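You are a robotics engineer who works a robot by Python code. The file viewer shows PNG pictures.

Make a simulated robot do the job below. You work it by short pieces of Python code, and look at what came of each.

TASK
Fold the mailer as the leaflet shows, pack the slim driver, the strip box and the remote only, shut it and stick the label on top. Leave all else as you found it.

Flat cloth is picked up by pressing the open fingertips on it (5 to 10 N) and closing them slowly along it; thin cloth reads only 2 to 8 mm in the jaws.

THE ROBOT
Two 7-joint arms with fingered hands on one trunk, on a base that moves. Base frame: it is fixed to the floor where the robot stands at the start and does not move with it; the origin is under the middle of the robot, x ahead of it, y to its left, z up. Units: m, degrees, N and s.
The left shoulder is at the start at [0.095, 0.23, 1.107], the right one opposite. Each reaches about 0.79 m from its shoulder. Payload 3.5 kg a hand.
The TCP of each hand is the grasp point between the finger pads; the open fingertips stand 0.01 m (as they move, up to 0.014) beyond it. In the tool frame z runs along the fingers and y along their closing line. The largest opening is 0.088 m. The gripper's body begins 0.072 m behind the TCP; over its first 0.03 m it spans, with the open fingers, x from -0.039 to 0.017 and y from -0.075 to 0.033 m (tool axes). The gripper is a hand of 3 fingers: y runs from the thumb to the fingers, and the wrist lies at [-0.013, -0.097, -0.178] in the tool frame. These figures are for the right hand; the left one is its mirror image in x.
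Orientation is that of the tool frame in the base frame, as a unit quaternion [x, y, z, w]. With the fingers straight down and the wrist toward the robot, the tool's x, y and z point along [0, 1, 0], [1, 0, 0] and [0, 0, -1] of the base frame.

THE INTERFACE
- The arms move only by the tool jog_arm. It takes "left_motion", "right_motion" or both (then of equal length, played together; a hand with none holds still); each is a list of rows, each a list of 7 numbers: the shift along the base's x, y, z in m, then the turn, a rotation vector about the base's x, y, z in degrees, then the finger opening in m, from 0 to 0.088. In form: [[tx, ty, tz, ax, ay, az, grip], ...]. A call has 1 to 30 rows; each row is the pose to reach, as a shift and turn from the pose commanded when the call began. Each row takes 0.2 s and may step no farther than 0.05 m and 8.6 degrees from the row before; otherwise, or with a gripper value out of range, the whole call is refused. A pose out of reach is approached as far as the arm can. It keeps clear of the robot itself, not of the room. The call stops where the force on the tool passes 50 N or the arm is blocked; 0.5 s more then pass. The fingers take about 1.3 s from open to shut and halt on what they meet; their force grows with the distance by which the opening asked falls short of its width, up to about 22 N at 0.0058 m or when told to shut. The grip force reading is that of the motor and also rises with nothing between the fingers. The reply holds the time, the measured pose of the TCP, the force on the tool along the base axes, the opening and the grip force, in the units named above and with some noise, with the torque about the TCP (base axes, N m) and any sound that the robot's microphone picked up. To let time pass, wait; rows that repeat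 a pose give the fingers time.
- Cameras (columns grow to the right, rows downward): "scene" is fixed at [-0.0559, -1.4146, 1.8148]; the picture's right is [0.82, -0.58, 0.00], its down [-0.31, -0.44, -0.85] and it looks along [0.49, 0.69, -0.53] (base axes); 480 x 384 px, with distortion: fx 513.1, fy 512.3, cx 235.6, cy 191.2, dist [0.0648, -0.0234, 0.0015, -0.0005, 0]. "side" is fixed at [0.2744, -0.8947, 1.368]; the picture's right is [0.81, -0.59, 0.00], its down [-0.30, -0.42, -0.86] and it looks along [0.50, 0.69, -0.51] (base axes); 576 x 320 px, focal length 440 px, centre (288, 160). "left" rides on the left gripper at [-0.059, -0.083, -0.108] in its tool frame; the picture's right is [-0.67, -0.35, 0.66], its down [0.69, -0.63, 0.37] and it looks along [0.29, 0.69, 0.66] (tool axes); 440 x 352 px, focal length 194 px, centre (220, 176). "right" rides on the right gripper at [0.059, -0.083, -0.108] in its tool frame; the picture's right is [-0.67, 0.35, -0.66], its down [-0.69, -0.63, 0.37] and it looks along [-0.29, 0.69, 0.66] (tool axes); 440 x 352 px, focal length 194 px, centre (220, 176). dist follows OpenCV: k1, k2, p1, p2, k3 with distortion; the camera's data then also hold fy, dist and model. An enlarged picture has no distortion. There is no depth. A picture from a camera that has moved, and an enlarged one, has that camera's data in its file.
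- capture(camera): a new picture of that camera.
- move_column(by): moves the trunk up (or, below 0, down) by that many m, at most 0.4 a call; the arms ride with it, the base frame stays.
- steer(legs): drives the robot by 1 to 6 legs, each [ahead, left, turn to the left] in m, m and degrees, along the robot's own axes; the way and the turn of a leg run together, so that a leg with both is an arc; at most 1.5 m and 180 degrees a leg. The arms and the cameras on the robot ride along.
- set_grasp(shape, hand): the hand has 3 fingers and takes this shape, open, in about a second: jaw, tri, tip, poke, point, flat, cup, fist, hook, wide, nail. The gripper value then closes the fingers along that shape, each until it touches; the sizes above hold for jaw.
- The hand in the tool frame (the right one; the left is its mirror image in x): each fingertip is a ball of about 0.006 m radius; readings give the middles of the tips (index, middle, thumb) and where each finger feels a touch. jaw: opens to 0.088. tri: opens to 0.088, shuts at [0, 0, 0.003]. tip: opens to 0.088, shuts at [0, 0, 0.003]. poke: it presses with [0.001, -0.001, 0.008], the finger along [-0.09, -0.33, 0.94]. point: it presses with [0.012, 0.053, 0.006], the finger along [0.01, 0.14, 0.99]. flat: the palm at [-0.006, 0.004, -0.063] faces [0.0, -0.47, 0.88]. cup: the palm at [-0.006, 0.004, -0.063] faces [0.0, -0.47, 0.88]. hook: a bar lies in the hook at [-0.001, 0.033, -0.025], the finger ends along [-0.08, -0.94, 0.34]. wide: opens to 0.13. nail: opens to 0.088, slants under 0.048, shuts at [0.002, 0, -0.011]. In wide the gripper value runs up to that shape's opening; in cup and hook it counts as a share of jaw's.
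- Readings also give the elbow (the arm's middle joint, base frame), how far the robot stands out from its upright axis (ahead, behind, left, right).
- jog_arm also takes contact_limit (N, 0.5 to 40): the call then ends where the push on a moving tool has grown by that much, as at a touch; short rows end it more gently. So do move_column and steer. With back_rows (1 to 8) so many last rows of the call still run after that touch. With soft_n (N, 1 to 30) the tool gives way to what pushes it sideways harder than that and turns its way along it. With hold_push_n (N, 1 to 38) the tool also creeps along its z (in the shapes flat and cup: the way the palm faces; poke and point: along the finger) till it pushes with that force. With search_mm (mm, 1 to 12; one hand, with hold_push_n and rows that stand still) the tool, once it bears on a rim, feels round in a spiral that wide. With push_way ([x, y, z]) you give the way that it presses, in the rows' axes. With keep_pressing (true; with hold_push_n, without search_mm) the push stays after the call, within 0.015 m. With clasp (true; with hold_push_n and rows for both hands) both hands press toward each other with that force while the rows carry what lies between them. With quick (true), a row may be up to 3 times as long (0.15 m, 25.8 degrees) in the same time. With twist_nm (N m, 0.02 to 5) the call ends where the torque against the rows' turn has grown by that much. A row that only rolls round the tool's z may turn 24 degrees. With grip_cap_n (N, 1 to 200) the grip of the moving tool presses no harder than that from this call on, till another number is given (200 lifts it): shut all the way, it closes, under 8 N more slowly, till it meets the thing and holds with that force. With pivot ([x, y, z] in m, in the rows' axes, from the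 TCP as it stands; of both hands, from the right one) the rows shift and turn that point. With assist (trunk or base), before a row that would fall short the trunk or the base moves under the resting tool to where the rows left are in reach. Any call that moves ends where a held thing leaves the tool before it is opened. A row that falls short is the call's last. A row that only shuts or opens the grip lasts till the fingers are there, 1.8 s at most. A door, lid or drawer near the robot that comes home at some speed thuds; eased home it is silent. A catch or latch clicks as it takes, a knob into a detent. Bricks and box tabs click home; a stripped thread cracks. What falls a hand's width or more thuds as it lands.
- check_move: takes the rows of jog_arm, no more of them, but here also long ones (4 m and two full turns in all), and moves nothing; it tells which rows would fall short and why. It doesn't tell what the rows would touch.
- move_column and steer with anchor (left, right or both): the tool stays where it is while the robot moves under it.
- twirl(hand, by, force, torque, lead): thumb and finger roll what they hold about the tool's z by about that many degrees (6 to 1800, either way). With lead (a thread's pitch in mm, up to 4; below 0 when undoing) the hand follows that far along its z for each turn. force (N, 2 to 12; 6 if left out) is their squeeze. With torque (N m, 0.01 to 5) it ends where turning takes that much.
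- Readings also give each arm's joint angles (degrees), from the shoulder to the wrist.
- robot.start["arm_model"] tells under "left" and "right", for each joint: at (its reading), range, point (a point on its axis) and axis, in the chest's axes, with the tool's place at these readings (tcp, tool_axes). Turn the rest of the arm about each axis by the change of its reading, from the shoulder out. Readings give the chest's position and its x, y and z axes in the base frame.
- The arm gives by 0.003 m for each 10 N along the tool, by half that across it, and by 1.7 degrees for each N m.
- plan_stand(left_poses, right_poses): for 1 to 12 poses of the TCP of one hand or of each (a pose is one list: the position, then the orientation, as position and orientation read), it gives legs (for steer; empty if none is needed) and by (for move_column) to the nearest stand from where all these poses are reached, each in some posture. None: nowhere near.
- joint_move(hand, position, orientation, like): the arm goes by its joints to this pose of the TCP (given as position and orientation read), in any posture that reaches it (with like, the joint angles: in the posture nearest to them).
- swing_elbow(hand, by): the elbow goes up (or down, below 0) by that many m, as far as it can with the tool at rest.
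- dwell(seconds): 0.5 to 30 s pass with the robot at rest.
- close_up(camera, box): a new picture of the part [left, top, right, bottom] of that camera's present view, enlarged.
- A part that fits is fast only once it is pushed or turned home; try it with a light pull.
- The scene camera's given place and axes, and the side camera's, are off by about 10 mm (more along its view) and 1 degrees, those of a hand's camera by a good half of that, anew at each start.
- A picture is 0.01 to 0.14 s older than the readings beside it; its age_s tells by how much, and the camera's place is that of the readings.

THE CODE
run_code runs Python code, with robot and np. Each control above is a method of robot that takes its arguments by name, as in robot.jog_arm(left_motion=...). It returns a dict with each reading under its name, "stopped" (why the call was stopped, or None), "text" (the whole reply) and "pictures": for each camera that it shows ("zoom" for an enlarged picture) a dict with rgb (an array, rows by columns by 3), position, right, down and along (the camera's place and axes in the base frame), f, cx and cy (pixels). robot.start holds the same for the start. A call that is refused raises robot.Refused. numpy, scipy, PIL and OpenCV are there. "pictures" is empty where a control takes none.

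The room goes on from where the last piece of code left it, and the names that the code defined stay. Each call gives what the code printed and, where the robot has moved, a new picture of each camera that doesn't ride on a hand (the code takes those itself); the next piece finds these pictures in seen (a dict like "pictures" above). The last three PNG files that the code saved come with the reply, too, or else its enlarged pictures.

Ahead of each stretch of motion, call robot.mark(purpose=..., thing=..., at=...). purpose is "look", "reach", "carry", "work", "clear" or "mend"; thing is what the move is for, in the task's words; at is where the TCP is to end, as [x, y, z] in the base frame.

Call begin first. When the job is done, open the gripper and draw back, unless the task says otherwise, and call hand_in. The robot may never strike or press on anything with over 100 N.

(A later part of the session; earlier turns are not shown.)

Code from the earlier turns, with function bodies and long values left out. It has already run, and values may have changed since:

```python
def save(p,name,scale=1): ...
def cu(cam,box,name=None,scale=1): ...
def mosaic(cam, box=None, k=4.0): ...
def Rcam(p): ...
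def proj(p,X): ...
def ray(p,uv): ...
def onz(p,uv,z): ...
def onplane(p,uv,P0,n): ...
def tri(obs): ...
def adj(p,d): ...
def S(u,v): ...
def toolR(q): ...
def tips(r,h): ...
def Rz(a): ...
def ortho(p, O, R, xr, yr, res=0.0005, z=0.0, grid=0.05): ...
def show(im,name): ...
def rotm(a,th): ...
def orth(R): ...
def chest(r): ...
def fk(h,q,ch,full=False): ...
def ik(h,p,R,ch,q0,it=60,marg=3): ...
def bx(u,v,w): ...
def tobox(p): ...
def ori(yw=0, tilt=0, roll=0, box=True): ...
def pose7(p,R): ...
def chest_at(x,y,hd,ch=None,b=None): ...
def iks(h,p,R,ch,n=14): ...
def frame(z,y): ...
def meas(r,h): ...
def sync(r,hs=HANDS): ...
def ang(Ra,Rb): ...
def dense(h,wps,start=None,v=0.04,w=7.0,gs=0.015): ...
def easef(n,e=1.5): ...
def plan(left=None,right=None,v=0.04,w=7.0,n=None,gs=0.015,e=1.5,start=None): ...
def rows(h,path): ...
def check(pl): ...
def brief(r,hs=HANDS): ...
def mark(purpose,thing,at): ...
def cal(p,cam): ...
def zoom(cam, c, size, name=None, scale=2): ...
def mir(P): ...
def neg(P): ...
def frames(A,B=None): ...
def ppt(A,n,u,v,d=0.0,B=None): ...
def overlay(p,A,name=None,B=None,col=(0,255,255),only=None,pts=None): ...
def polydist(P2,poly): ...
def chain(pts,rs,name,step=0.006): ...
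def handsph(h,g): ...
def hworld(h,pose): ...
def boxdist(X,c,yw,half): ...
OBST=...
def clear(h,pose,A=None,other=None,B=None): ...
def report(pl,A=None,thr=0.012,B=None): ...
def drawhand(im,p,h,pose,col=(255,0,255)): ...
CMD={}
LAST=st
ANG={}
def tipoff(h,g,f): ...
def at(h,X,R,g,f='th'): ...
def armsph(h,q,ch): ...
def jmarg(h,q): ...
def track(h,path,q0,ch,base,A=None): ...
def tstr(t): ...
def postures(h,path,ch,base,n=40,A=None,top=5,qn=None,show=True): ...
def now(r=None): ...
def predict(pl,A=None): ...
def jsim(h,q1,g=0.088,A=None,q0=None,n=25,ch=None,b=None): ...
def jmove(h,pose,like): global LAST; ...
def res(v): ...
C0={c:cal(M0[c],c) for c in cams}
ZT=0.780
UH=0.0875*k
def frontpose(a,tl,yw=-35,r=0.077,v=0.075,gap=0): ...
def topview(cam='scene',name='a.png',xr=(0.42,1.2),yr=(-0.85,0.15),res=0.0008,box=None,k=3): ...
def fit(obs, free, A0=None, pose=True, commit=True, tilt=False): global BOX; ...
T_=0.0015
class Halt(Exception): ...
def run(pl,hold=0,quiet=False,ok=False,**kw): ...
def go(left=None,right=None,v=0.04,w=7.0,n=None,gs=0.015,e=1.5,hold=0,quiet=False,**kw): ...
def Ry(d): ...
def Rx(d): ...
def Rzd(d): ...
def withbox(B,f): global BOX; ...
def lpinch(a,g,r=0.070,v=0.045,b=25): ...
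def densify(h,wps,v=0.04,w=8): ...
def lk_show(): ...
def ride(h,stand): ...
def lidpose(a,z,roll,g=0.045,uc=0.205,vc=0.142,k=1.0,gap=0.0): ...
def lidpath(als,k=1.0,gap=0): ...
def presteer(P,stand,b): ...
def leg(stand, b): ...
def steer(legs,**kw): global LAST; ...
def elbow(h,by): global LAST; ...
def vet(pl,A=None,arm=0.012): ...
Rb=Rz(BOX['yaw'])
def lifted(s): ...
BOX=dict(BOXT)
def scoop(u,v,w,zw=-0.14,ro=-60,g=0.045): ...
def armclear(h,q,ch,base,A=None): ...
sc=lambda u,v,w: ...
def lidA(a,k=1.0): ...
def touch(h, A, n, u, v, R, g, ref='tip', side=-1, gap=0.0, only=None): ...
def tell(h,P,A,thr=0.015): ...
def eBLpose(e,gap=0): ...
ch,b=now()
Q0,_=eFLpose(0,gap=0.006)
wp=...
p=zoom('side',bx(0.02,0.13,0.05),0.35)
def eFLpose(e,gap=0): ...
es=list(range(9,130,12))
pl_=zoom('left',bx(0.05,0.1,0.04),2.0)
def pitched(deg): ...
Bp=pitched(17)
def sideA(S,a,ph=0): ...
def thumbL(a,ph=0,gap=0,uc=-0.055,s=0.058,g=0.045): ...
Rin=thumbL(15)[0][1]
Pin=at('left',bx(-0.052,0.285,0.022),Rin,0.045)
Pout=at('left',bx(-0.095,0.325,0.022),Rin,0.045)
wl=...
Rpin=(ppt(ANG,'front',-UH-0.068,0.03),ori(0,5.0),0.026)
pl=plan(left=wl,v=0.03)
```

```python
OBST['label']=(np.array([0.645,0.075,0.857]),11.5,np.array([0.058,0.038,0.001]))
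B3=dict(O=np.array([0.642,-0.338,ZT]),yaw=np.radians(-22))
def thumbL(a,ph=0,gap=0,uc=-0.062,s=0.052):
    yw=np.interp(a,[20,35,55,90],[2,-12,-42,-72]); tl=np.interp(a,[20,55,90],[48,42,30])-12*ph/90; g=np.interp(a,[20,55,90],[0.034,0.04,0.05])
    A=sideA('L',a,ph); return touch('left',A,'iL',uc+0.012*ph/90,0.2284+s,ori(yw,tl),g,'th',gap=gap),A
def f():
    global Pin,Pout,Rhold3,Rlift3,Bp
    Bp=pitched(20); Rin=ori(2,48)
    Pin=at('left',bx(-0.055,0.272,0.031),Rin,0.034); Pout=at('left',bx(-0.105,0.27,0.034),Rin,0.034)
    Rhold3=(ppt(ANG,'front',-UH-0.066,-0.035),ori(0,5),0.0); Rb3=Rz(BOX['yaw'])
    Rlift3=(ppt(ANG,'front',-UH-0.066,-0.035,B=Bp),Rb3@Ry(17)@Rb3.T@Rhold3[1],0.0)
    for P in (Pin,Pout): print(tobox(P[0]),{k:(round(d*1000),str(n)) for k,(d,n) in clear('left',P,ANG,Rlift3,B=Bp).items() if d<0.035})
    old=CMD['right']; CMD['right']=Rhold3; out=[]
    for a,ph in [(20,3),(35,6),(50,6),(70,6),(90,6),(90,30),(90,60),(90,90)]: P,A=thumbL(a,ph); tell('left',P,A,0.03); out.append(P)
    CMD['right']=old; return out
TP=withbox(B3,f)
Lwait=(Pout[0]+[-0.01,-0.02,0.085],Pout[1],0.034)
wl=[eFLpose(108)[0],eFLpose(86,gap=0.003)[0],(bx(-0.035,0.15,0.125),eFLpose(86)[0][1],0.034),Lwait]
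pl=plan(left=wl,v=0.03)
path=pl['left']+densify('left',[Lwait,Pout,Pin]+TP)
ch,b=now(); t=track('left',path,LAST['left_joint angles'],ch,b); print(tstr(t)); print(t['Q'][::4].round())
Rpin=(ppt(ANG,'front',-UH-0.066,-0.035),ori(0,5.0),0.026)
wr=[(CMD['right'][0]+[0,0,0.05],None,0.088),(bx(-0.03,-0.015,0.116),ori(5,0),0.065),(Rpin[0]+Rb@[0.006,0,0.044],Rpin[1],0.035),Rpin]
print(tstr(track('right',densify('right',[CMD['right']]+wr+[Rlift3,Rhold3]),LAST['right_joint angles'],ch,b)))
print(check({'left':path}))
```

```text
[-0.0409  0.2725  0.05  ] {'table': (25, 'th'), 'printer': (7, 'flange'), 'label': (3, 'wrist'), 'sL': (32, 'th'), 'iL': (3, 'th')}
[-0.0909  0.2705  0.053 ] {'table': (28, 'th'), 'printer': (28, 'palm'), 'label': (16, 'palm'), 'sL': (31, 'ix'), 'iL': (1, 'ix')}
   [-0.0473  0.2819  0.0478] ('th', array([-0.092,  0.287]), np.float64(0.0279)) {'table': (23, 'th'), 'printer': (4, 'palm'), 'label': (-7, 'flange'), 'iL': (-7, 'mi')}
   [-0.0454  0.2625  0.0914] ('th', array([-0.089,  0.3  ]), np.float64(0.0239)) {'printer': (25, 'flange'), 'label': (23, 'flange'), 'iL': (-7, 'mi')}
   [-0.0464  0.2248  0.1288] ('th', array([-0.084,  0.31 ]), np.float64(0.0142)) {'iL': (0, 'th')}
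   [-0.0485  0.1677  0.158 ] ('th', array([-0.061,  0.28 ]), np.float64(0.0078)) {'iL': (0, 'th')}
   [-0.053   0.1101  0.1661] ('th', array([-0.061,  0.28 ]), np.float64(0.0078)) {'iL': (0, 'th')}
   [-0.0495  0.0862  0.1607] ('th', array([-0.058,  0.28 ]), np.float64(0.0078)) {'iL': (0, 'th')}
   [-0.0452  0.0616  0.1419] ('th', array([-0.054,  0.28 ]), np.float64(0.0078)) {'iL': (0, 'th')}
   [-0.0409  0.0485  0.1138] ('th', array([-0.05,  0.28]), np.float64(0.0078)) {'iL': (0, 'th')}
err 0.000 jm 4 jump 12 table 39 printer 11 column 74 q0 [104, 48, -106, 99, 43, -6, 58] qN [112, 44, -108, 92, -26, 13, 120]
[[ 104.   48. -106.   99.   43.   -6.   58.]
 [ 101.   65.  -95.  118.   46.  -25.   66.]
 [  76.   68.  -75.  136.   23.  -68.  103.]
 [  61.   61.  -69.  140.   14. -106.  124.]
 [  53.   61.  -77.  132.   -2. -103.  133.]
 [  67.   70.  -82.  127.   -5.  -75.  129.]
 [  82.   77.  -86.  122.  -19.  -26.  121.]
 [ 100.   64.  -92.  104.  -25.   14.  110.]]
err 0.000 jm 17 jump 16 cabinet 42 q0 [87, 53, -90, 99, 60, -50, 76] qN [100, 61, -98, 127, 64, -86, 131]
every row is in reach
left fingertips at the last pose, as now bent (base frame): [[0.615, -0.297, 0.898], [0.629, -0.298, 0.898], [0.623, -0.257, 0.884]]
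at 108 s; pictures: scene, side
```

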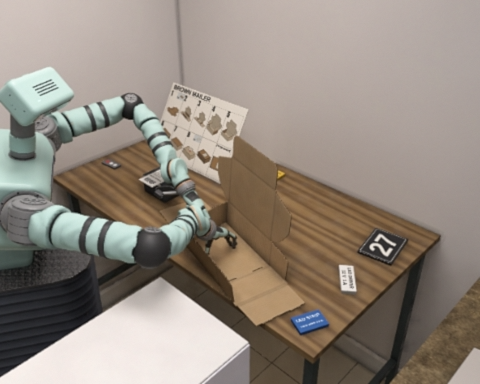

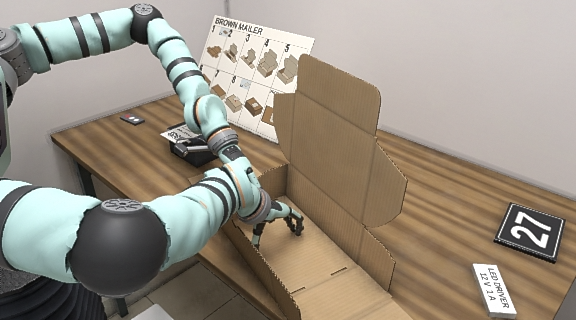

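```python
strip=np.array([onz(C0['scene'],S(*uv),ZT+0.014) for uv in [(1379,1362),(1511,1325),(1559,1390),(1425,1432)]]); print(strip)
B3=dict(O=np.array([0.648,-0.372,ZT]),yaw=np.radians(-24))
def thumbL(a,ph=0,gap=0,s=0.05):
    yw=np.interp(a,[20,35,55,90],[6,-8,-40,-72]); tl=np.interp(a,[20,55,90],[54,46,30])-12*ph/90; g=np.interp(a,[20,55,90],[0.044,0.046,0.05])
    A=sideA('L',a,ph); return touch('left',A,'iL',-0.065+0.012*ph/90,0.2284+s,ori(yw,tl),g,'th',gap=gap),A
def f():
    global Pin,Pout,Rhold3,Rlift3,Bp
    Bp=pitched(23); Rin=ori(6,54)
    Pin=at('left',bx(-0.05,0.268,0.040),Rin,0.044); Pout=at('left',bx(-0.098,0.265,0.045),Rin,0.044)
    Rhold3=(ppt(ANG,'front',-UH-0.066,-0.035),ori(0,5),0.0); Rb3=Rz(BOX['yaw'])
    Rlift3=(ppt(ANG,'front',-UH-0.066,-0.035,B=Bp),Rb3@Ry(19)@Rb3.T@Rhold3[1],0.0)
    for P in (Pin,Pout): print(tobox(P[0]),{k:(round(d*1000),str(n)) for k,(d,n) in clear('left',P,ANG,Rlift3,B=Bp).items() if d<0.035})
    old=CMD['right']; CMD['right']=Rhold3; out=[]
    for a,ph in [(24,3),(35,6),(50,6),(70,6),(90,6),(90,30),(90,60),(90,90)]: P,A=thumbL(a,ph); tell('left',P,A,0.03); out.append(P)
    CMD['right']=old; return out
TP=withbox(B3,f)
Lwait=(Pout[0]+[-0.01,-0.01,0.075],Pout[1],0.044)
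wl=[eFLpose(108)[0],eFLpose(86,gap=0.003)[0],(bx(-0.035,0.15,0.125),eFLpose(86)[0][1],0.034),Lwait]
pl=plan(left=wl,v=0.03)
path=pl['left']+densify('left',[Lwait,Pout,Pin]+TP)
ch,b=now(); t=track('left',path,LAST['left_joint angles'],ch,b); print(tstr(t))
print(tstr(track('right',densify('right',[CMD['right']]+wr+[Rlift3,Rhold3]),LAST['right_joint angles'],ch,b)))
print(check({'left':path}))
B1=dict(BOX); Bmid=dict(O=np.array([0.648,-0.343,ZT]),yaw=np.radians(-15))
for B in (B1,Bmid,B3): print([ppt(ANG,n,u,v,B=B)[:2].round(3) for n,u,v in [('iR',0.081,-0.317),('iR',-0.081,-0.317),('iL',0.081,0.317),('iL',-0.081,0.317)]])
```

```text
[[ 0.6341 -0.62    0.794 ]
 [ 0.7126 -0.6406  0.794 ]
 [ 0.7003 -0.6935  0.794 ]
 [ 0.6211 -0.6747  0.794 ]]
[-0.0349  0.2696  0.0642] {'table': (32, 'wrist'), 'printer': (35, 'flange'), 'label': (28, 'wrist'), 'oL': (31, 'th'), 'sL': (26, 'th'), 'iL': (1, 'th')}
[-0.0829  0.2666  0.0692] {'label': (34, 'flange'), 'sL': (34, 'ix'), 'iL': (15, 'ix')}
   [-0.0489  0.2766  0.0648] ('th', array([-0.089,  0.285]), np.float64(0.0249)) {'printer': (19, 'flange'), 'label': (17, 'wrist'), 'iL': (0, 'th')}
   [-0.0472  0.2607  0.096 ] ('th', array([-0.088,  0.293]), np.float64(0.0218)) {'label': (21, 'wrist'), 'iL': (0, 'th')}
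   [-0.0482  0.2228  0.1314] ('th', array([-0.088,  0.307]), np.float64(0.0129)) {'iL': (0, 'th')}
   [-0.0508  0.167   0.1579] ('th', array([-0.064,  0.278]), np.float64(0.0078)) {'iL': (0, 'th')}
   [-0.056   0.1103  0.1641] ('th', array([-0.064,  0.278]), np.float64(0.0078)) {'iL': (0, 'th')}
   [-0.0525  0.0872  0.159 ] ('th', array([-0.061,  0.278]), np.float64(0.0078)) {'iL': (0, 'th')}
   [-0.0482  0.0634  0.1409] ('th', array([-0.057,  0.278]), np.float64(0.0078)) {'iL': (0, 'th')}
   [-0.0439  0.0505  0.1138] ('th', array([-0.053,  0.278]), np.float64(0.0078)) {'iL': (0, 'th')}
err 0.000 jm 8 jump 12 table 34 printer 22 q0 [104, 48, -106, 99, 43, -6, 58] qN [108, 39, -102, 83, -36, 20, 124]
err 0.000 jm 19 jump 18 cabinet 42 q0 [87, 53, -90, 99, 60, -50, 76] qN [100, 64, -99, 125, 63, -82, 127]
every row is in reach
left fingertips at the last pose, as now bent (base frame): [[0.621, -0.327, 0.898], [0.635, -0.329, 0.898], [0.63, -0.288, 0.886]]
[array([ 0.705, -0.663]), array([ 0.544, -0.651]), array([ 0.754, -0.031]), array([ 0.592, -0.019])]
[array([ 0.644, -0.67 ]), array([ 0.488, -0.628]), array([ 0.808, -0.058]), array([ 0.652, -0.016])]
[array([ 0.593, -0.695]), array([ 0.445, -0.629]), array([ 0.851, -0.115]), array([ 0.703, -0.049])]
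at 110 s; pictures: scene, side
```

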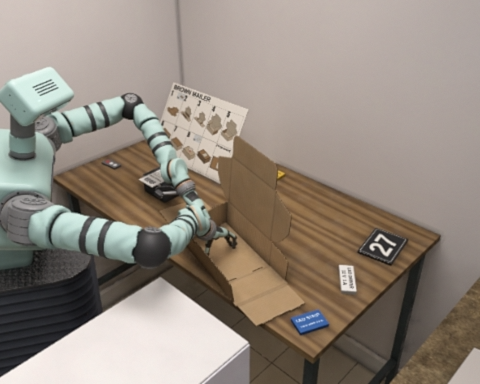

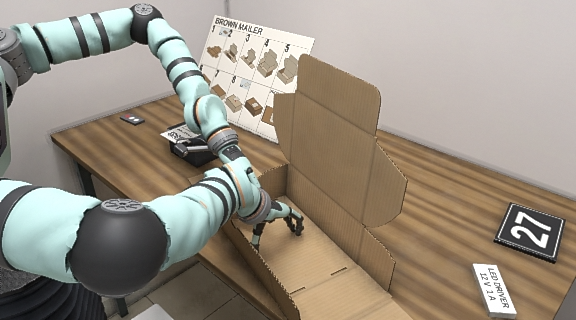

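```python
def S(u,v): return (u*2300/2184,v*2300/2184)
strip=np.array([onz(C0['scene'],S(*uv),ZT+0.014) for uv in [(1379,1362),(1511,1325),(1559,1390),(1425,1432)]]); print(strip)
pl=plan(left=wl,v=0.03); vet(pl)
mark('clear','mailer left front ear',Lwait[0]); r=run(pl)
p=zoom('side',bx(0.0,0.13,0.05),0.4); overlay(p,ANG,'a.png')
pr=zoom('right',bx(-0.05,0.13,0.04),2.0); overlay(pr,ANG,'b.png')
```

```text
[[ 0.6318 -0.6845  0.794 ]
 [ 0.7118 -0.7066  0.794 ]
 [ 0.6993 -0.7585  0.794 ]
 [ 0.6186 -0.7382  0.794 ]]
left 15 rows: eFL -10mm(th,row0)
left err 0.000 jm 8 jump 11 printer 56 mailer 62 q0 [104, 48, -106, 99, 43, -6, 58] qN [59, 52, -67, 131, 5, -110, 124]
every row is in reach
t=115.4 stopped=None
 L box=[0.0031 0.2368 0.1434] err=[-0.7 -0.5 -0.8] ang=0.2 F=[-0.3 -0.5 -0.4] M=[0.02, -0.02, 0.02] w=0.0434 gf=0.1 q=[60, 53, -69, 132, 6, -112, 127]
 R box=[-0.0155 -0.0031  0.0106] err=[ 1.6 -0.6  8.2] ang=0.4 F=[ 1.2 -1.8 21.7] M=[-0.1, -0.68, 0.06] w=0.0781 gf=0.1 q=[88, 54, -90, 100, 61, -51, 76]
 | right_still pressing with: 22 | right_touch: [-, [-0.0078, 0.0533, 0.0088], [0.0043, -0.0515, 0.006]] | left joints allow a turn about the tool's z of: [130.0, -100.0] | stops so far: 1
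at 117 s; pictures: scene, side, a.png, b.png
```

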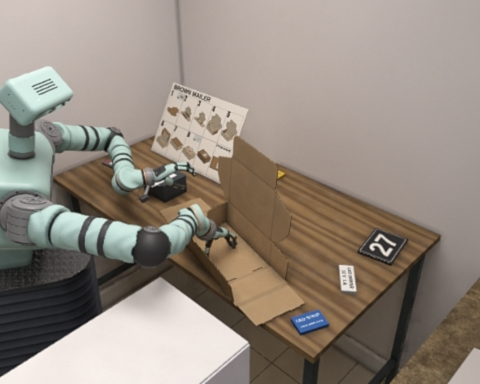

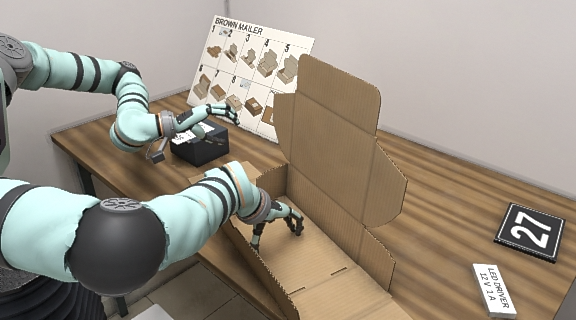

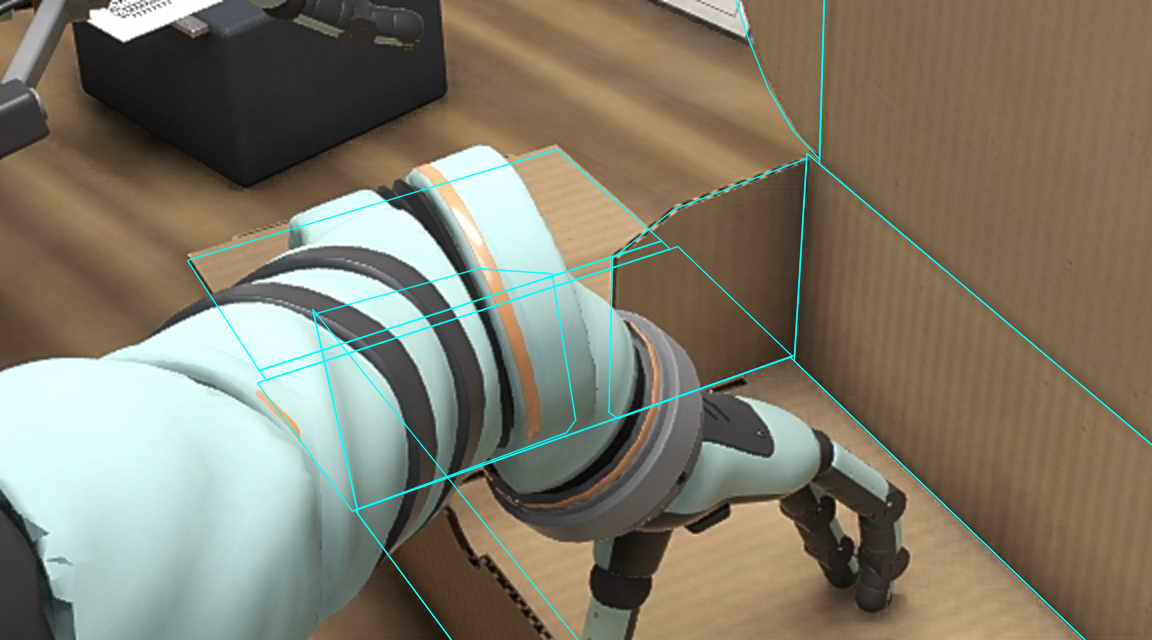

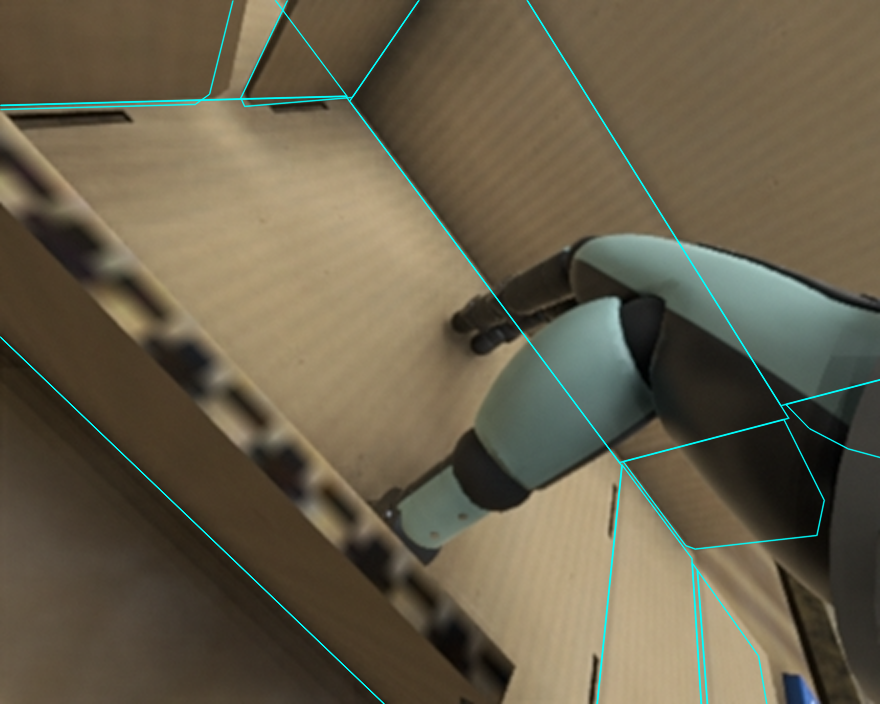

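```python
ANG['front']=86
Rpin=(ppt(ANG,'front',-UH-0.066,-0.035),ori(0,4.0),0.026)
wr=[(CMD['right'][0]+[0,0,0.055],None,0.088),(bx(-0.03,-0.015,0.118),ori(5,0),0.065),(Rpin[0]+Rb@[0.006,0,0.046],Rpin[1],0.035)]
pl=plan(right=wr,v=0.035,gs=0.012); vet(pl)
mark('reach','mailer front wall',Rpin[0]); r=run(pl); sync(r,['right'])
pr=zoom('right',bx(-0.05,0.13,0.04),2.0); overlay(pr,ANG,'a.png')
p=zoom('side',bx(0.0,0.0,0.05),0.5); overlay(p,ANG,'b.png')
```

```text
right 7 rows: base 10mm(th,row0)
right err 0.000 jm 21 jump 8 cabinet 55 mailer 20 q0 [89, 55, -90, 100, 63, -51, 75] qN [98, 73, -89, 123, 68, -63, 90]
every row is in reach
t=120.6 stopped=None
 L box=[0.0039 0.2373 0.1414] err=[ 0.1 -0.1 -2.8] ang=0.1 F=[0.8 0.8 0.2] M=[0.0, -0.01, -0.01] w=0.0434 gf=0.1 q=[60, 53, -69, 132, 6, -112, 126]
 R box=[-0.0843 -0.0313  0.1093] err=[ 1.6  3.6 -4. ] ang=1.5 F=[ 0.5 -0.5 -0.1] M=[-0.01, 0.07, 0.0] w=0.0374 gf=3.8 q=[99, 72, -89, 124, 71, -64, 90]
 | right joints allow a turn about the tool's z of: [110.0, -130.0] | stops so far: 1
at 121 s; pictures: scene, side, a.png, b.png
```

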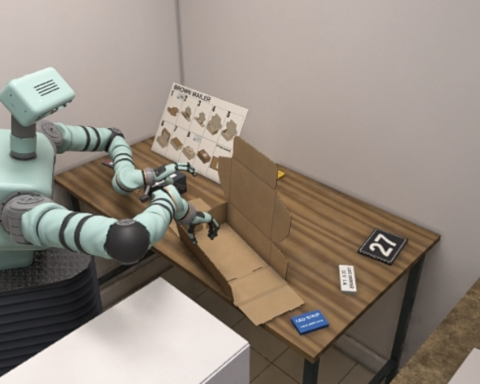

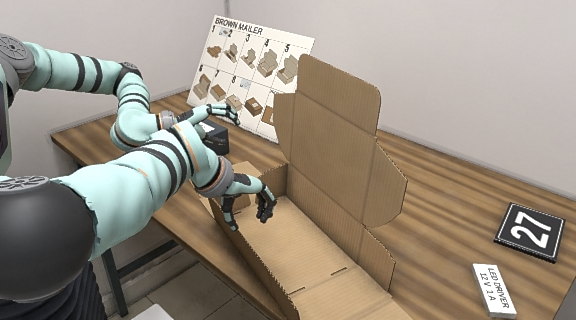

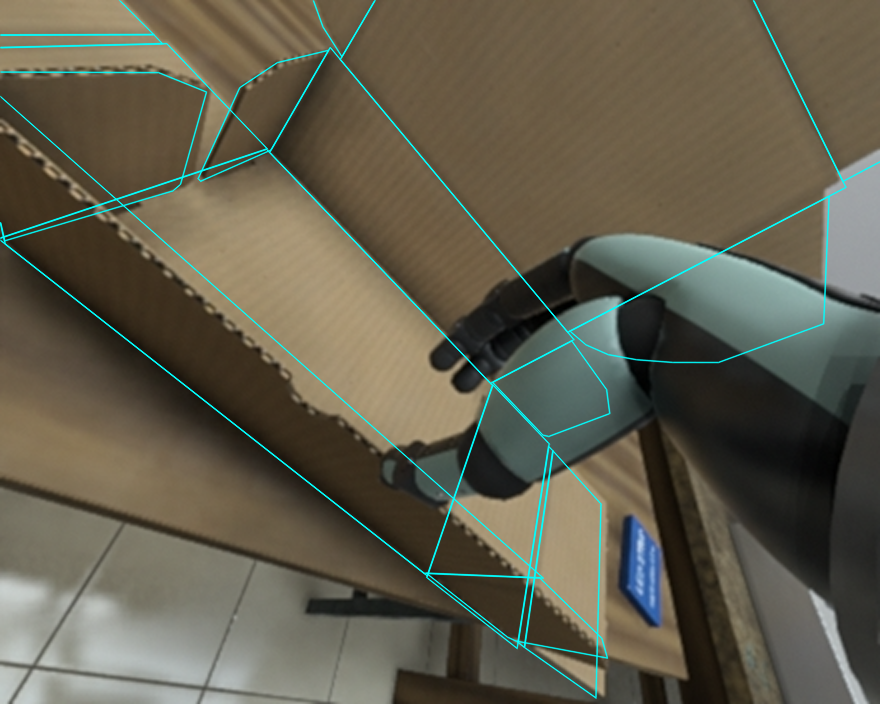

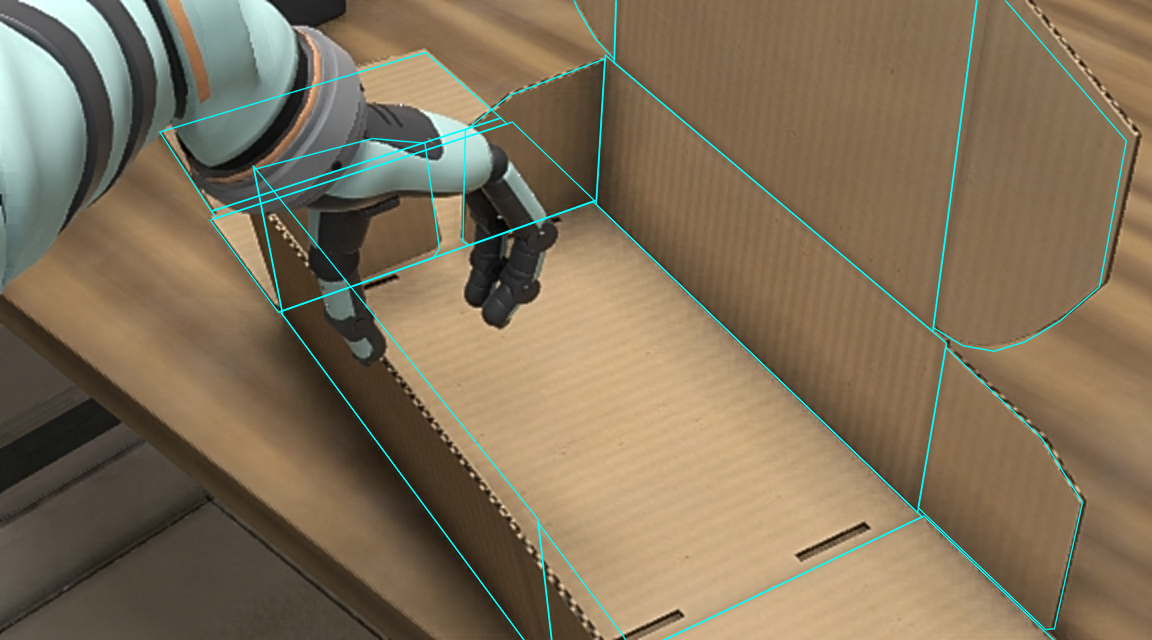

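```python
fit([(p,'base',0.089,-0.132,T_,(919,512)),(p,'base',0.046,-0.127,T_,(833,541)),(p,'iL',0.081,0.315,T_,(425,48)),(p,'iL',-0.081,0.315,T_,(161,130)),(p,'dR',0.311,-0.2014,0,(1138,133)),(p,'eBR',0.158,-0.213,0,(1084,501)),(p,'eBL',0.17,0.188,0,(510,93)),
(pr,'front',-0.176,0.01,0,(291,375)),(pr,'front',-0.176,-0.01,0,(340,420)),(pr,'eFL',-0.17,0.188,0,(152,67)),(pr,'eFL',-0.158,0.213,0,(202,85)),(pr,'eFR',-0.158,-0.213,0,(606,667)),(pr,'eBL',0.158,0.213,0,(240,88))],['front','back','lid','eFL','eBL'])
Rpin=(ppt(ANG,'front',-UH-0.066,-0.035),ori(0,90-ANG['front']-2),0.026)
pl=plan(right=[(Rpin[0]+Rb@[-0.006,0,0.03],Rpin[1],0.032),Rpin],v=0.025); vet(pl); r=run(pl)
r=go(right=[(None,None,0.0)],n=1,grip_cap_n=20)
```

```text
O [ 0.649  -0.3412  0.78  ] yaw -4.4 {'front': np.float64(82.2), 'back': np.float64(86.0), 'lid': np.float64(-0.3), 'eFL': np.float64(95.7), 'eBL': np.float64(95.1)} tilt  res mm [1.7 0.1 1.1 0.7 0.8 0.5 0.7 1.2 2.4 1.3 0.3 0.2 0.6]
right 3 rows: front 10mm(ix,row1)
right err 0.000 jm 17 jump 7 cabinet 65 q0 [96, 74, -89, 127, 64, -64, 94] qN [91, 72, -90, 125, 55, -63, 98]
every row is in reach
t=121.7 stopped=None
 L box=[0.0038 0.2374 0.1412] err=[ 0.3 -0.1 -3. ] ang=0.1 F=[0.1 0.4 0.1] M=[-0.01, -0.03, 0.0] w=0.0434 gf=0.1 q=[60, 53, -69, 132, 6, -112, 126]
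 R box=[-0.0999 -0.0382  0.0704] err=[-4.1 -2.9  3.5] ang=0.5 F=[ 0.6  0.5 -0.7] M=[0.0, 0.01, 0.02] w=0.0235 gf=0.1 q=[91, 73, -89, 127, 57, -64, 98]
 | right joints allow a turn about the tool's z of: [50.0, -30.0] | stops so far: 1
t=123.0 stopped=None
 L box=[0.0037 0.2374 0.1409] err=[ 0.2 -0.1 -3.3] ang=0.1 F=[-0.2 -0.5  0.4] M=[0.0, 0.01, 0.01] w=0.0434 gf=0.0 q=[60, 53, -69, 132, 6, -112, 126]
 R box=[-0.0999 -0.0384  0.0706] err=[-4.1 -3.1  3.7] ang=0.5 F=[ 1.   0.2 -0.1] M=[0.01, 0.03, -0.02] w=0.0 gf=20.2 q=[91, 73, -89, 127, 57, -64, 98]
 | left_mean force: [0.0, -0.01, -0.03] | right_mean force: [0.41, -0.04, 0.42] | right_touch: [[0.0058, 0.0012, 0.0038], [-0.0088, 0.0004, 0.0034], [0.0001, -0.0019, 0.0015]] | right joints allow a turn about the tool's z of: [50.0, -30.0] | stops so far: 1
at 123 s; pictures: scene, side
```

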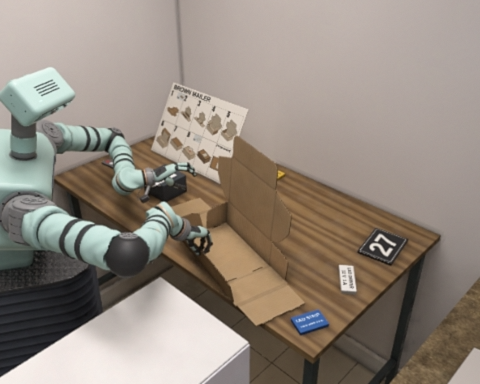

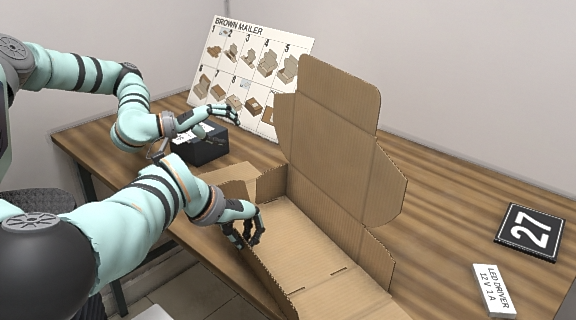

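```python
sync(LAST); B1=dict(BOX); R_g=CMD['right'][1].copy(); p_g=CMD['right'][0].copy()
loc=tobox(p_g); loc[0]=-UH-0.069*np.cos(np.radians(82)); print(loc,tobox(p_g))
def carried(B,pitch):
    Bq=withbox(B,lambda:pitched(pitch)); R=Rz(B['yaw'])
    return (Bq['O']+R@Bq['tilt']@loc,R@Ry(pitch*0.85)@Rz(-B1['yaw'])@R_g,0.0)
def Bat(x,y,yw): return dict(O=np.array([x,y,ZT]),yaw=np.radians(yw))
wr=[carried(Bat(0.647,-0.339,-7),9),carried(Bat(0.645,-0.337,-14),18),carried(Bat(0.644,-0.343,-21),23),carried(B3,23)]
pl=plan(right=wr,v=0.014,w=3); ch,b=now(); print(tstr(track('right',pl['right'],LAST['right_joint angles'],ch,b))); c=check(pl); print(c)
assert c.startswith('every')
mark('carry','mailer',wr[-1][0]); r=run(pl)
BOX=dict(B3); Bp=pitched(23)
p=zoom('side',bx(0.03,0.03,0.1),0.8); overlay(p,ANG,'a.png',B=Bp)
pl_=zoom('left',bx(0,0.2,0.04),2.0); overlay(pl_,ANG,'b.png',B=Bp)
```

```text
[-0.0967 -0.0384  0.0706] [-0.0999 -0.0384  0.0706]
err 0.000 jm 19 jump 7 cabinet 76 q0 [93, 72, -90, 125, 61, -64, 95] qN [109, 64, -93, 104, 104, -80, 94]
every row is in reach
right fingertips at the last pose, as now bent (base frame): [[0.589, -0.38, 0.91], [0.584, -0.394, 0.911], [0.578, -0.382, 0.914]]
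t=126.0 stopped=None
 L box=[0.0038 0.2376 0.1409] err=[0.1 0.2 0. ] ang=0.2 F=[-0.3 -0.6 -0.2] M=[-0.01, 0.01, 0.0] w=0.0434 gf=0.1 q=[60, 53, -69, 132, 6, -112, 126]
 R box=[-0.0617 -0.05    0.135 ] err=[ 1.1 -1.4 -1.8] ang=0.4 F=[ 0.1 -0.2 -0.2] M=[-0.04, -0.05, 0.05] w=0.0 gf=20.5 q=[110, 64, -93, 105, 104, -80, 94]
 | right_touch: [[0.0052, 0.0, 0.0035], [-0.0098, 0.0043, 0.0034], [-0.0007, -0.0018, 0.0023]] | right joints allow a turn about the tool's z of: [90.0, -110.0] | stops so far: 1
at 126 s; pictures: scene, side, a.png, b.png
```

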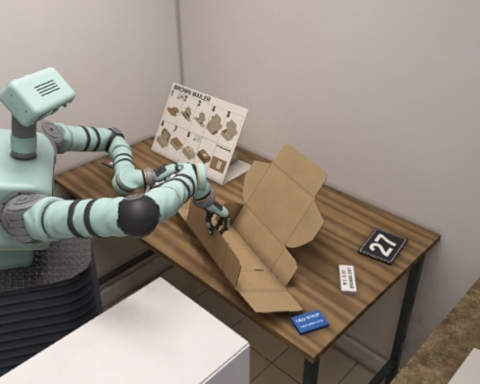

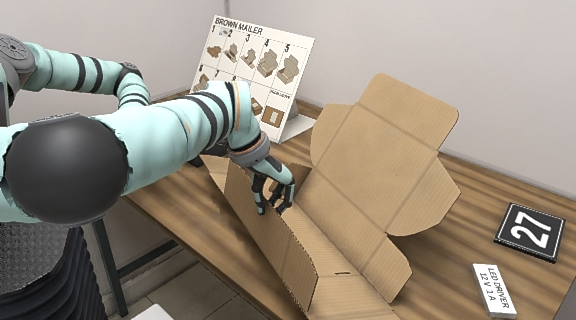

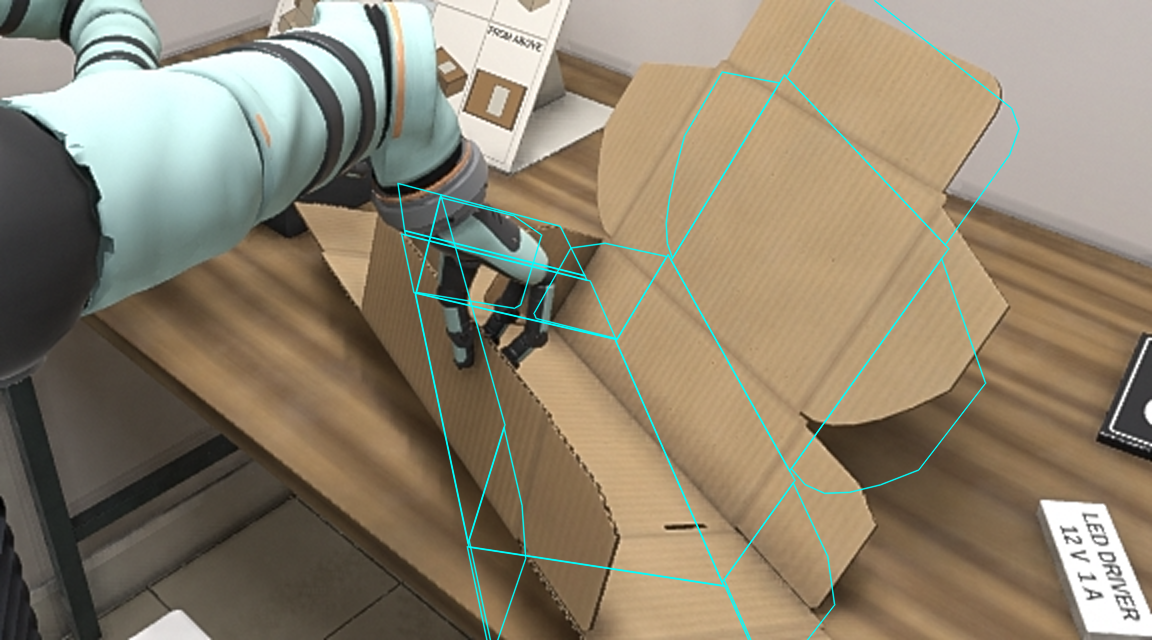

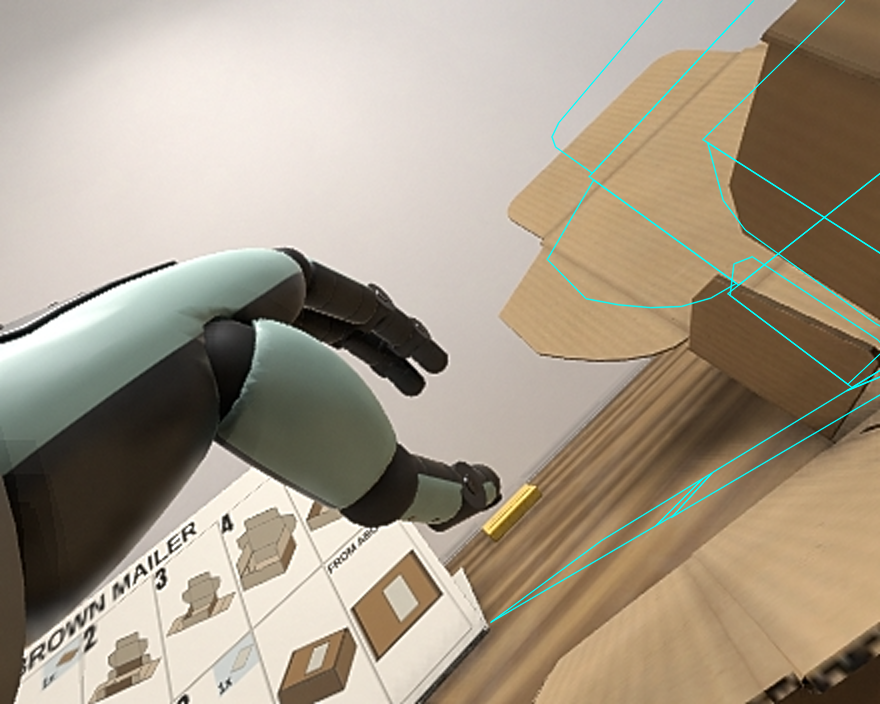

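```python
def fitT(obs,free,B0,A0=None):
    global BOX
    old=BOX; BOX=dict(O=B0['O'].copy(),yaw=B0['yaw'])
    try: return fit(obs,free,A0,commit=False,tilt=True)
    finally: BOX=old
Aq,Bq=fitT([(p,'base',0.089,-0.132,T_,(737,527)),(p,'base',0.046,-0.127,T_,(685,526)),(p,'lid',0.1777,-0.1245,T_,(802,412)),(p,'lid',0.1777,0.1245,T_,(610,236)),(p,'dR',0.311,-0.2014,T_,(1009,304)),(p,'dL',0.311,0.2014,T_,(641,64)),(p,'eBR',0.158,-0.213,T_,(877,524)),(p,'eFR',-0.158,-0.213,0,(617,537)),(p,'iL',-0.081,0.315,T_,(297,205)),(p,'oL',-0.0885,0.2225,T_,(323,255)),(p,'lid',0.346,-0.1225,T_,(945,203)),
(pl_,'dL',0.311,0.2014,0,(500,316)),(pl_,'dL',0.25,0.2014,0,(540,354)),(pl_,'lid',0.346,0.1225,0,(542,243)),(pl_,'iL',0.081,0.315,T_,(562,657))],['front','back','lid'],dict(O=np.array([0.66,-0.35,0.815]),yaw=np.radians(-5)))
overlay(p,Aq,'a.png',B=Bq)
for n,u,v in [('iL',-0.081,0.315),('oL',-0.088,0.22),('oL',-0.088,0.135),('iL',0.081,0.315),('iR',0.081,-0.315),('iR',-0.081,-0.315),('base',0.087,0)]: print(n,u,v,ppt(Aq,n,u,v,B=Bq))
print(tips(LAST,'left'))
```

```text
O [ 0.6525 -0.3576  0.8124] yaw -8.4 {'front': np.float64(83.0), 'back': np.float64(77.1), 'lid': np.float64(-0.0)} tilt [ 0.0006 21.5219 -0.0026] res mm [1.3 0.7 0.7 0.8 0.9 3.2 0.8 1.3 0.8 0.9 5.2 0.8 0.6 0.  0.4]
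iL -0.081 0.315 [ 0.6245 -0.035   0.8435]
oL -0.088 0.22 [ 0.6042 -0.1281  0.8461]
oL -0.088 0.135 [ 0.5918 -0.2121  0.8461]
iL 0.081 0.315 [ 0.7736 -0.057   0.7841]
iR 0.081 -0.315 [ 0.6817 -0.6803  0.7841]
iR -0.081 -0.315 [ 0.5326 -0.6583  0.8435]
base 0.087 0 [ 0.7331 -0.3694  0.7819]
[[ 0.687  -0.1149  0.942 ]
 [ 0.6916 -0.1009  0.9421]
 [ 0.6568 -0.0996  0.897 ]]
at 126 s; pictures: a.png
```

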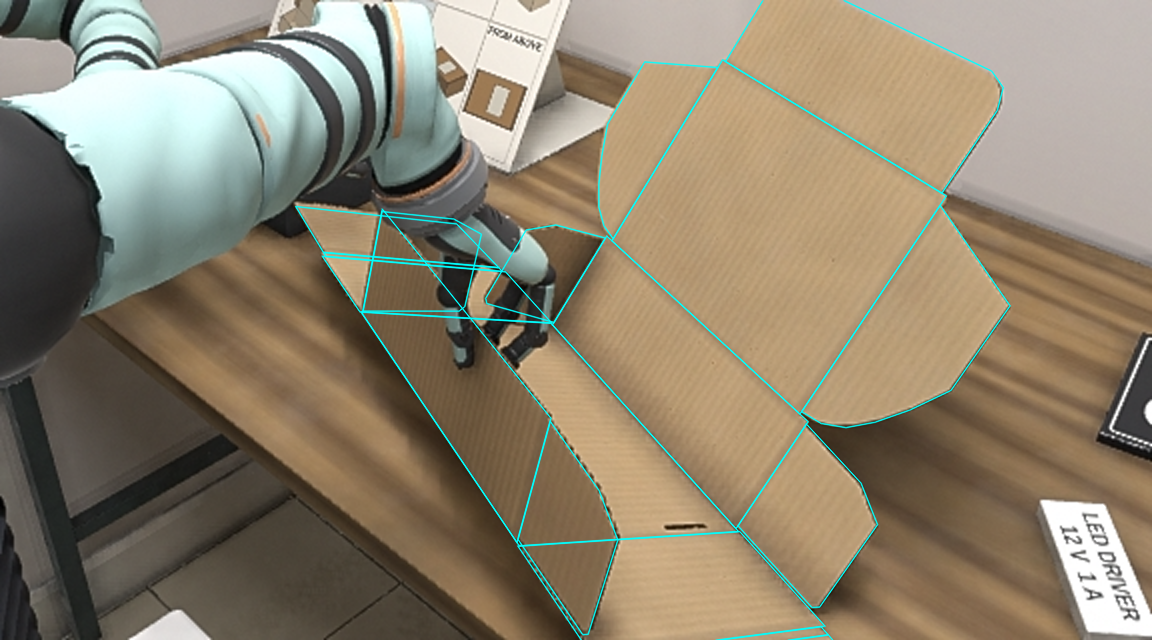

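```python
BOX=dict(O=np.array([0.647,-0.3567,ZT]),yaw=np.radians(-8.4)); Rb=Rz(BOX['yaw']); Bp=pitched(21.5); ANG['back']=85
def thumbL(a,ph=0,gap=0,s=0.046):
    yw=np.interp(a,[20,35,55,90],[-16,-22,-45,-75]); tl=np.interp(a,[20,55,90],[52,45,30])-12*ph/90; g=np.interp(a,[20,55,90],[0.044,0.046,0.05])
    A=sideA('L',a,ph); return touch('left',A,'iL',-0.064+0.014*ph/90,0.2284+s,ori(yw,tl),g,'th',gap=gap),A
Rin=ori(-16,52)
Pin=at('left',bx(-0.050,0.266,0.036),Rin,0.044); Pout=at('left',bx(-0.090,0.270,0.042),Rin,0.044); Pup=at('left',bx(-0.088,0.268,0.085),Rin,0.044)
for P in (Pup,Pout,Pin): print(tobox(P[0]),{k:(round(d*1000),str(n)) for k,(d,n) in clear('left',P,Aq,CMD['right'],B=Bq).items() if d<0.035})
Rhold=(ppt(dict(ANG,front=88),'front',-UH-0.069,-0.038),ori(0,3),0.0)
old=CMD['right']; CMD['right']=Rhold; TP=[]
for a,ph in [(24,3),(35,6),(50,6),(70,6),(90,6),(90,30),(90,60),(90,90)]: P,A=thumbL(a,ph); tell('left',P,A,0.03); TP.append(P)
CMD['right']=old
pl=plan(left=[Pup,Pout,Pin],v=0.025); report(pl,Aq,B=Bq,thr=0.025)
path=pl['left']+densify('left',[Pin]+TP); ch,b=now(); print(tstr(track('left',path,LAST['left_joint angles'],ch,b))); print(check({'left':path}))
```

```text
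[-0.0726  0.2636  0.1087] {'iL': (19, 'th')}
[-0.0746  0.2656  0.0657] {'oL': (35, 'ix'), 'sL': (30, 'ix'), 'iL': (18, 'ix')}
[-0.0346  0.2616  0.0597] {'table': (30, 'th'), 'sL': (34, 'ix'), 'iL': (-2, 'th')}
   [-0.0478  0.2667  0.0638] ('th', array([-0.092,  0.292]), np.float64(0.0234)) {'iL': (0, 'th')}
   [-0.0466  0.2528  0.0936] ('th', array([-0.089,  0.298]), np.float64(0.0209)) {'iL': (0, 'th')}
   [-0.0481  0.2181  0.1279] ('th', array([-0.084,  0.305]), np.float64(0.0126)) {'iL': (0, 'th')}
   [-0.0509  0.1649  0.1538] ('th', array([-0.063,  0.274]), np.float64(0.0078)) {'iL': (0, 'th')}
   [-0.0562  0.1103  0.1601] ('th', array([-0.063,  0.274]), np.float64(0.0078)) {'iL': (0, 'th')}
   [-0.0522  0.0888  0.1555] ('th', array([-0.059,  0.274]), np.float64(0.0078)) {'iL': (0, 'th')}
   [-0.0473  0.0664  0.1389] ('th', array([-0.055,  0.274]), np.float64(0.0078)) {'iL': (0, 'th')}
   [-0.0424  0.054   0.1138] ('th', array([-0.05 ,  0.274]), np.float64(0.0078)) {'iL': (0, 'th')}
left 7 rows: iL -2mm(th,row6)
err 0.000 jm 4 jump 13 table 35 printer 48 column 34 q0 [59, 53, -70, 135, 5, -113, 126] qN [120, 39, -115, 97, 18, -6, 99]
every row is in reach
left fingertips at the last pose, as now bent (base frame): [[0.61, -0.324, 0.903], [0.624, -0.322, 0.903], [0.609, -0.27, 0.887]]
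at 126 s; pictures: scene, side
```

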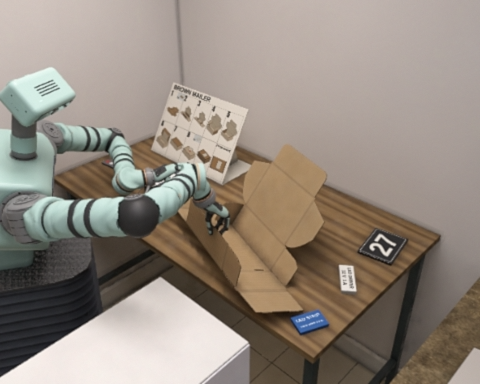

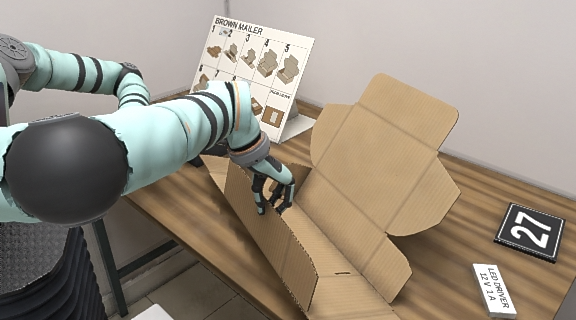

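```python
mark('reach','mailer left side wall',Pin[0]); r=run(pl)
pl_=zoom('left',bx(0,0.2,0.04),2.0); overlay(pl_,Aq,'a.png',B=Bq)
```

```text
t=127.8 stopped=None
 L box=[-0.0335  0.2604  0.0614] err=[ 1.  -1.4  1.7] ang=0.2 F=[-0.3 -0.1 -0.1] M=[-0.02, -0.04, 0.02] w=0.0434 gf=0.1 q=[56, 56, -81, 128, -9, -102, 134]
 R box=[-0.0583 -0.0383  0.1349] err=[ 1.1 -1.2 -1.9] ang=0.3 F=[-0.2  0.   0.5] M=[0.0, -0.01, 0.06] w=0.0 gf=20.1 q=[109, 64, -93, 105, 104, -80, 94]
 | right_touch: [[0.0046, 0.0002, 0.0032], [-0.01, 0.0041, 0.0024], [-0.0007, -0.002, 0.0025]] | left joints allow a turn about the tool's z of: [130.0, -100.0] | stops so far: 1
at 128 s; pictures: scene, side, a.png
```

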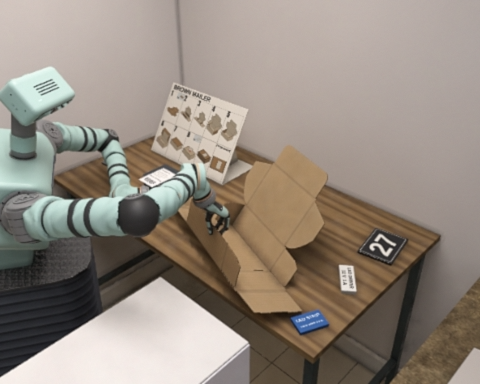

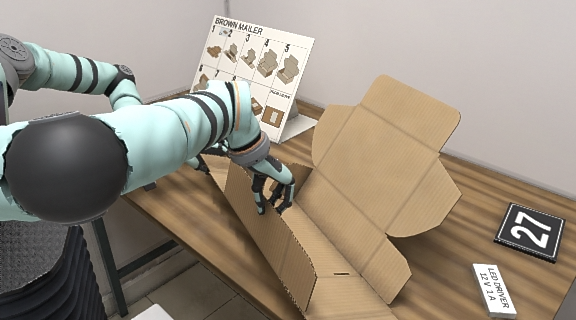

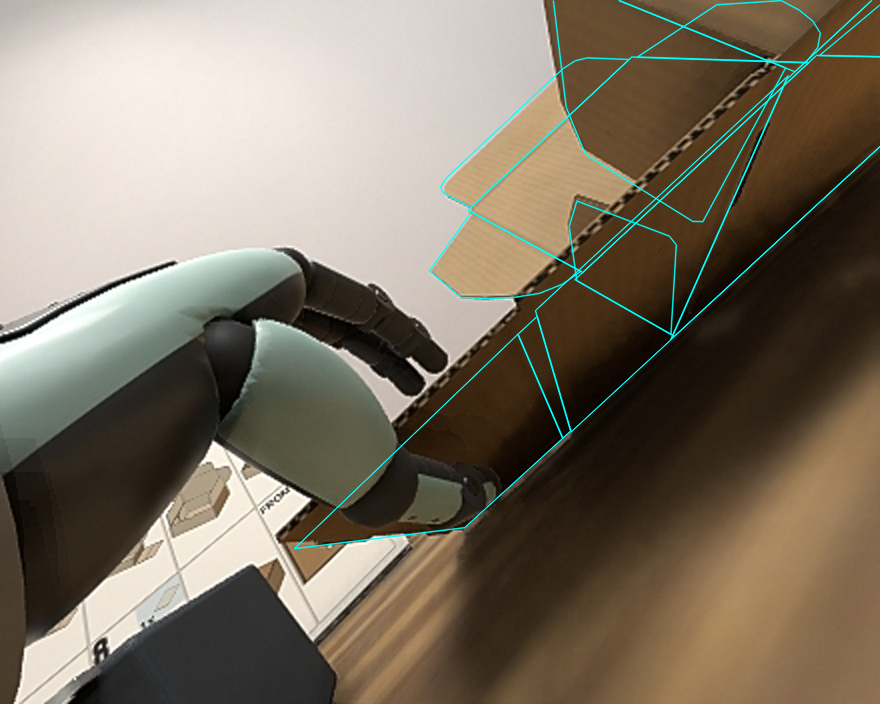

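```python
def rcar(pt,dz=0):
    Bq_=pitched(pt); A=dict(ANG,front=np.interp(pt,[0,21.5],[88,83]))
    return (ppt(A,'front',-UH-0.069,-0.038,B=Bq_)+[0,0,dz],Rb@Ry(pt*0.85)@Rb.T@ori(0,3),0.0)
pl=plan(right=[rcar(14),rcar(7),rcar(0,0.002)],left=[TP[0]],v=0.012,w=3.5); ch,b=now(); print(tstr(track('right',pl['right'],LAST['right_joint angles'],ch,b)))
mark('carry','mailer',pl['right'][-1][0]); r=run(pl,hold=1)
p=zoom('side',bx(0.0,0.0,0.05),0.7); overlay(p,sideA('L',24,3),'a.png')
pl_=zoom('left',bx(0,0.2,0.04),2.0); overlay(pl_,sideA('L',24,3),'b.png')
```

```text
err 0.000 jm 21 jump 9 cabinet 75 q0 [108, 64, -93, 105, 102, -78, 92] qN [93, 72, -91, 123, 61, -65, 98]
t=130.6 stopped=None
 L box=[-0.0485  0.2674  0.0677] err=[-0.6  0.8  3.9] ang=0.1 F=[-0.2 -1.  -0.7] M=[-0.02, -0.02, 0.0] w=0.0436 gf=0.0 q=[56, 58, -81, 132, -8, -102, 132]
 R box=[-0.088  -0.0386  0.0719] err=[ 1.4 -0.8 -0.6] ang=0.5 F=[-0.2  0.8  2. ] M=[0.07, -0.02, 0.02] w=0.0 gf=20.3 q=[92, 72, -90, 124, 61, -66, 98]
 | left_touch: [-, -, [-0.0023, -0.0246, -0.0058]] | right_touch: [[0.0048, 0.0005, 0.0041], [-0.0092, 0.0013, 0.0019], [0.0018, -0.0024, 0.0035]] | left joints allow a turn about the tool's z of: [130.0, -100.0] | right joints allow a turn about the tool's z of: [60.0, -30.0] | stops so far: 1
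at 131 s; pictures: scene, side, a.png, b.png
```

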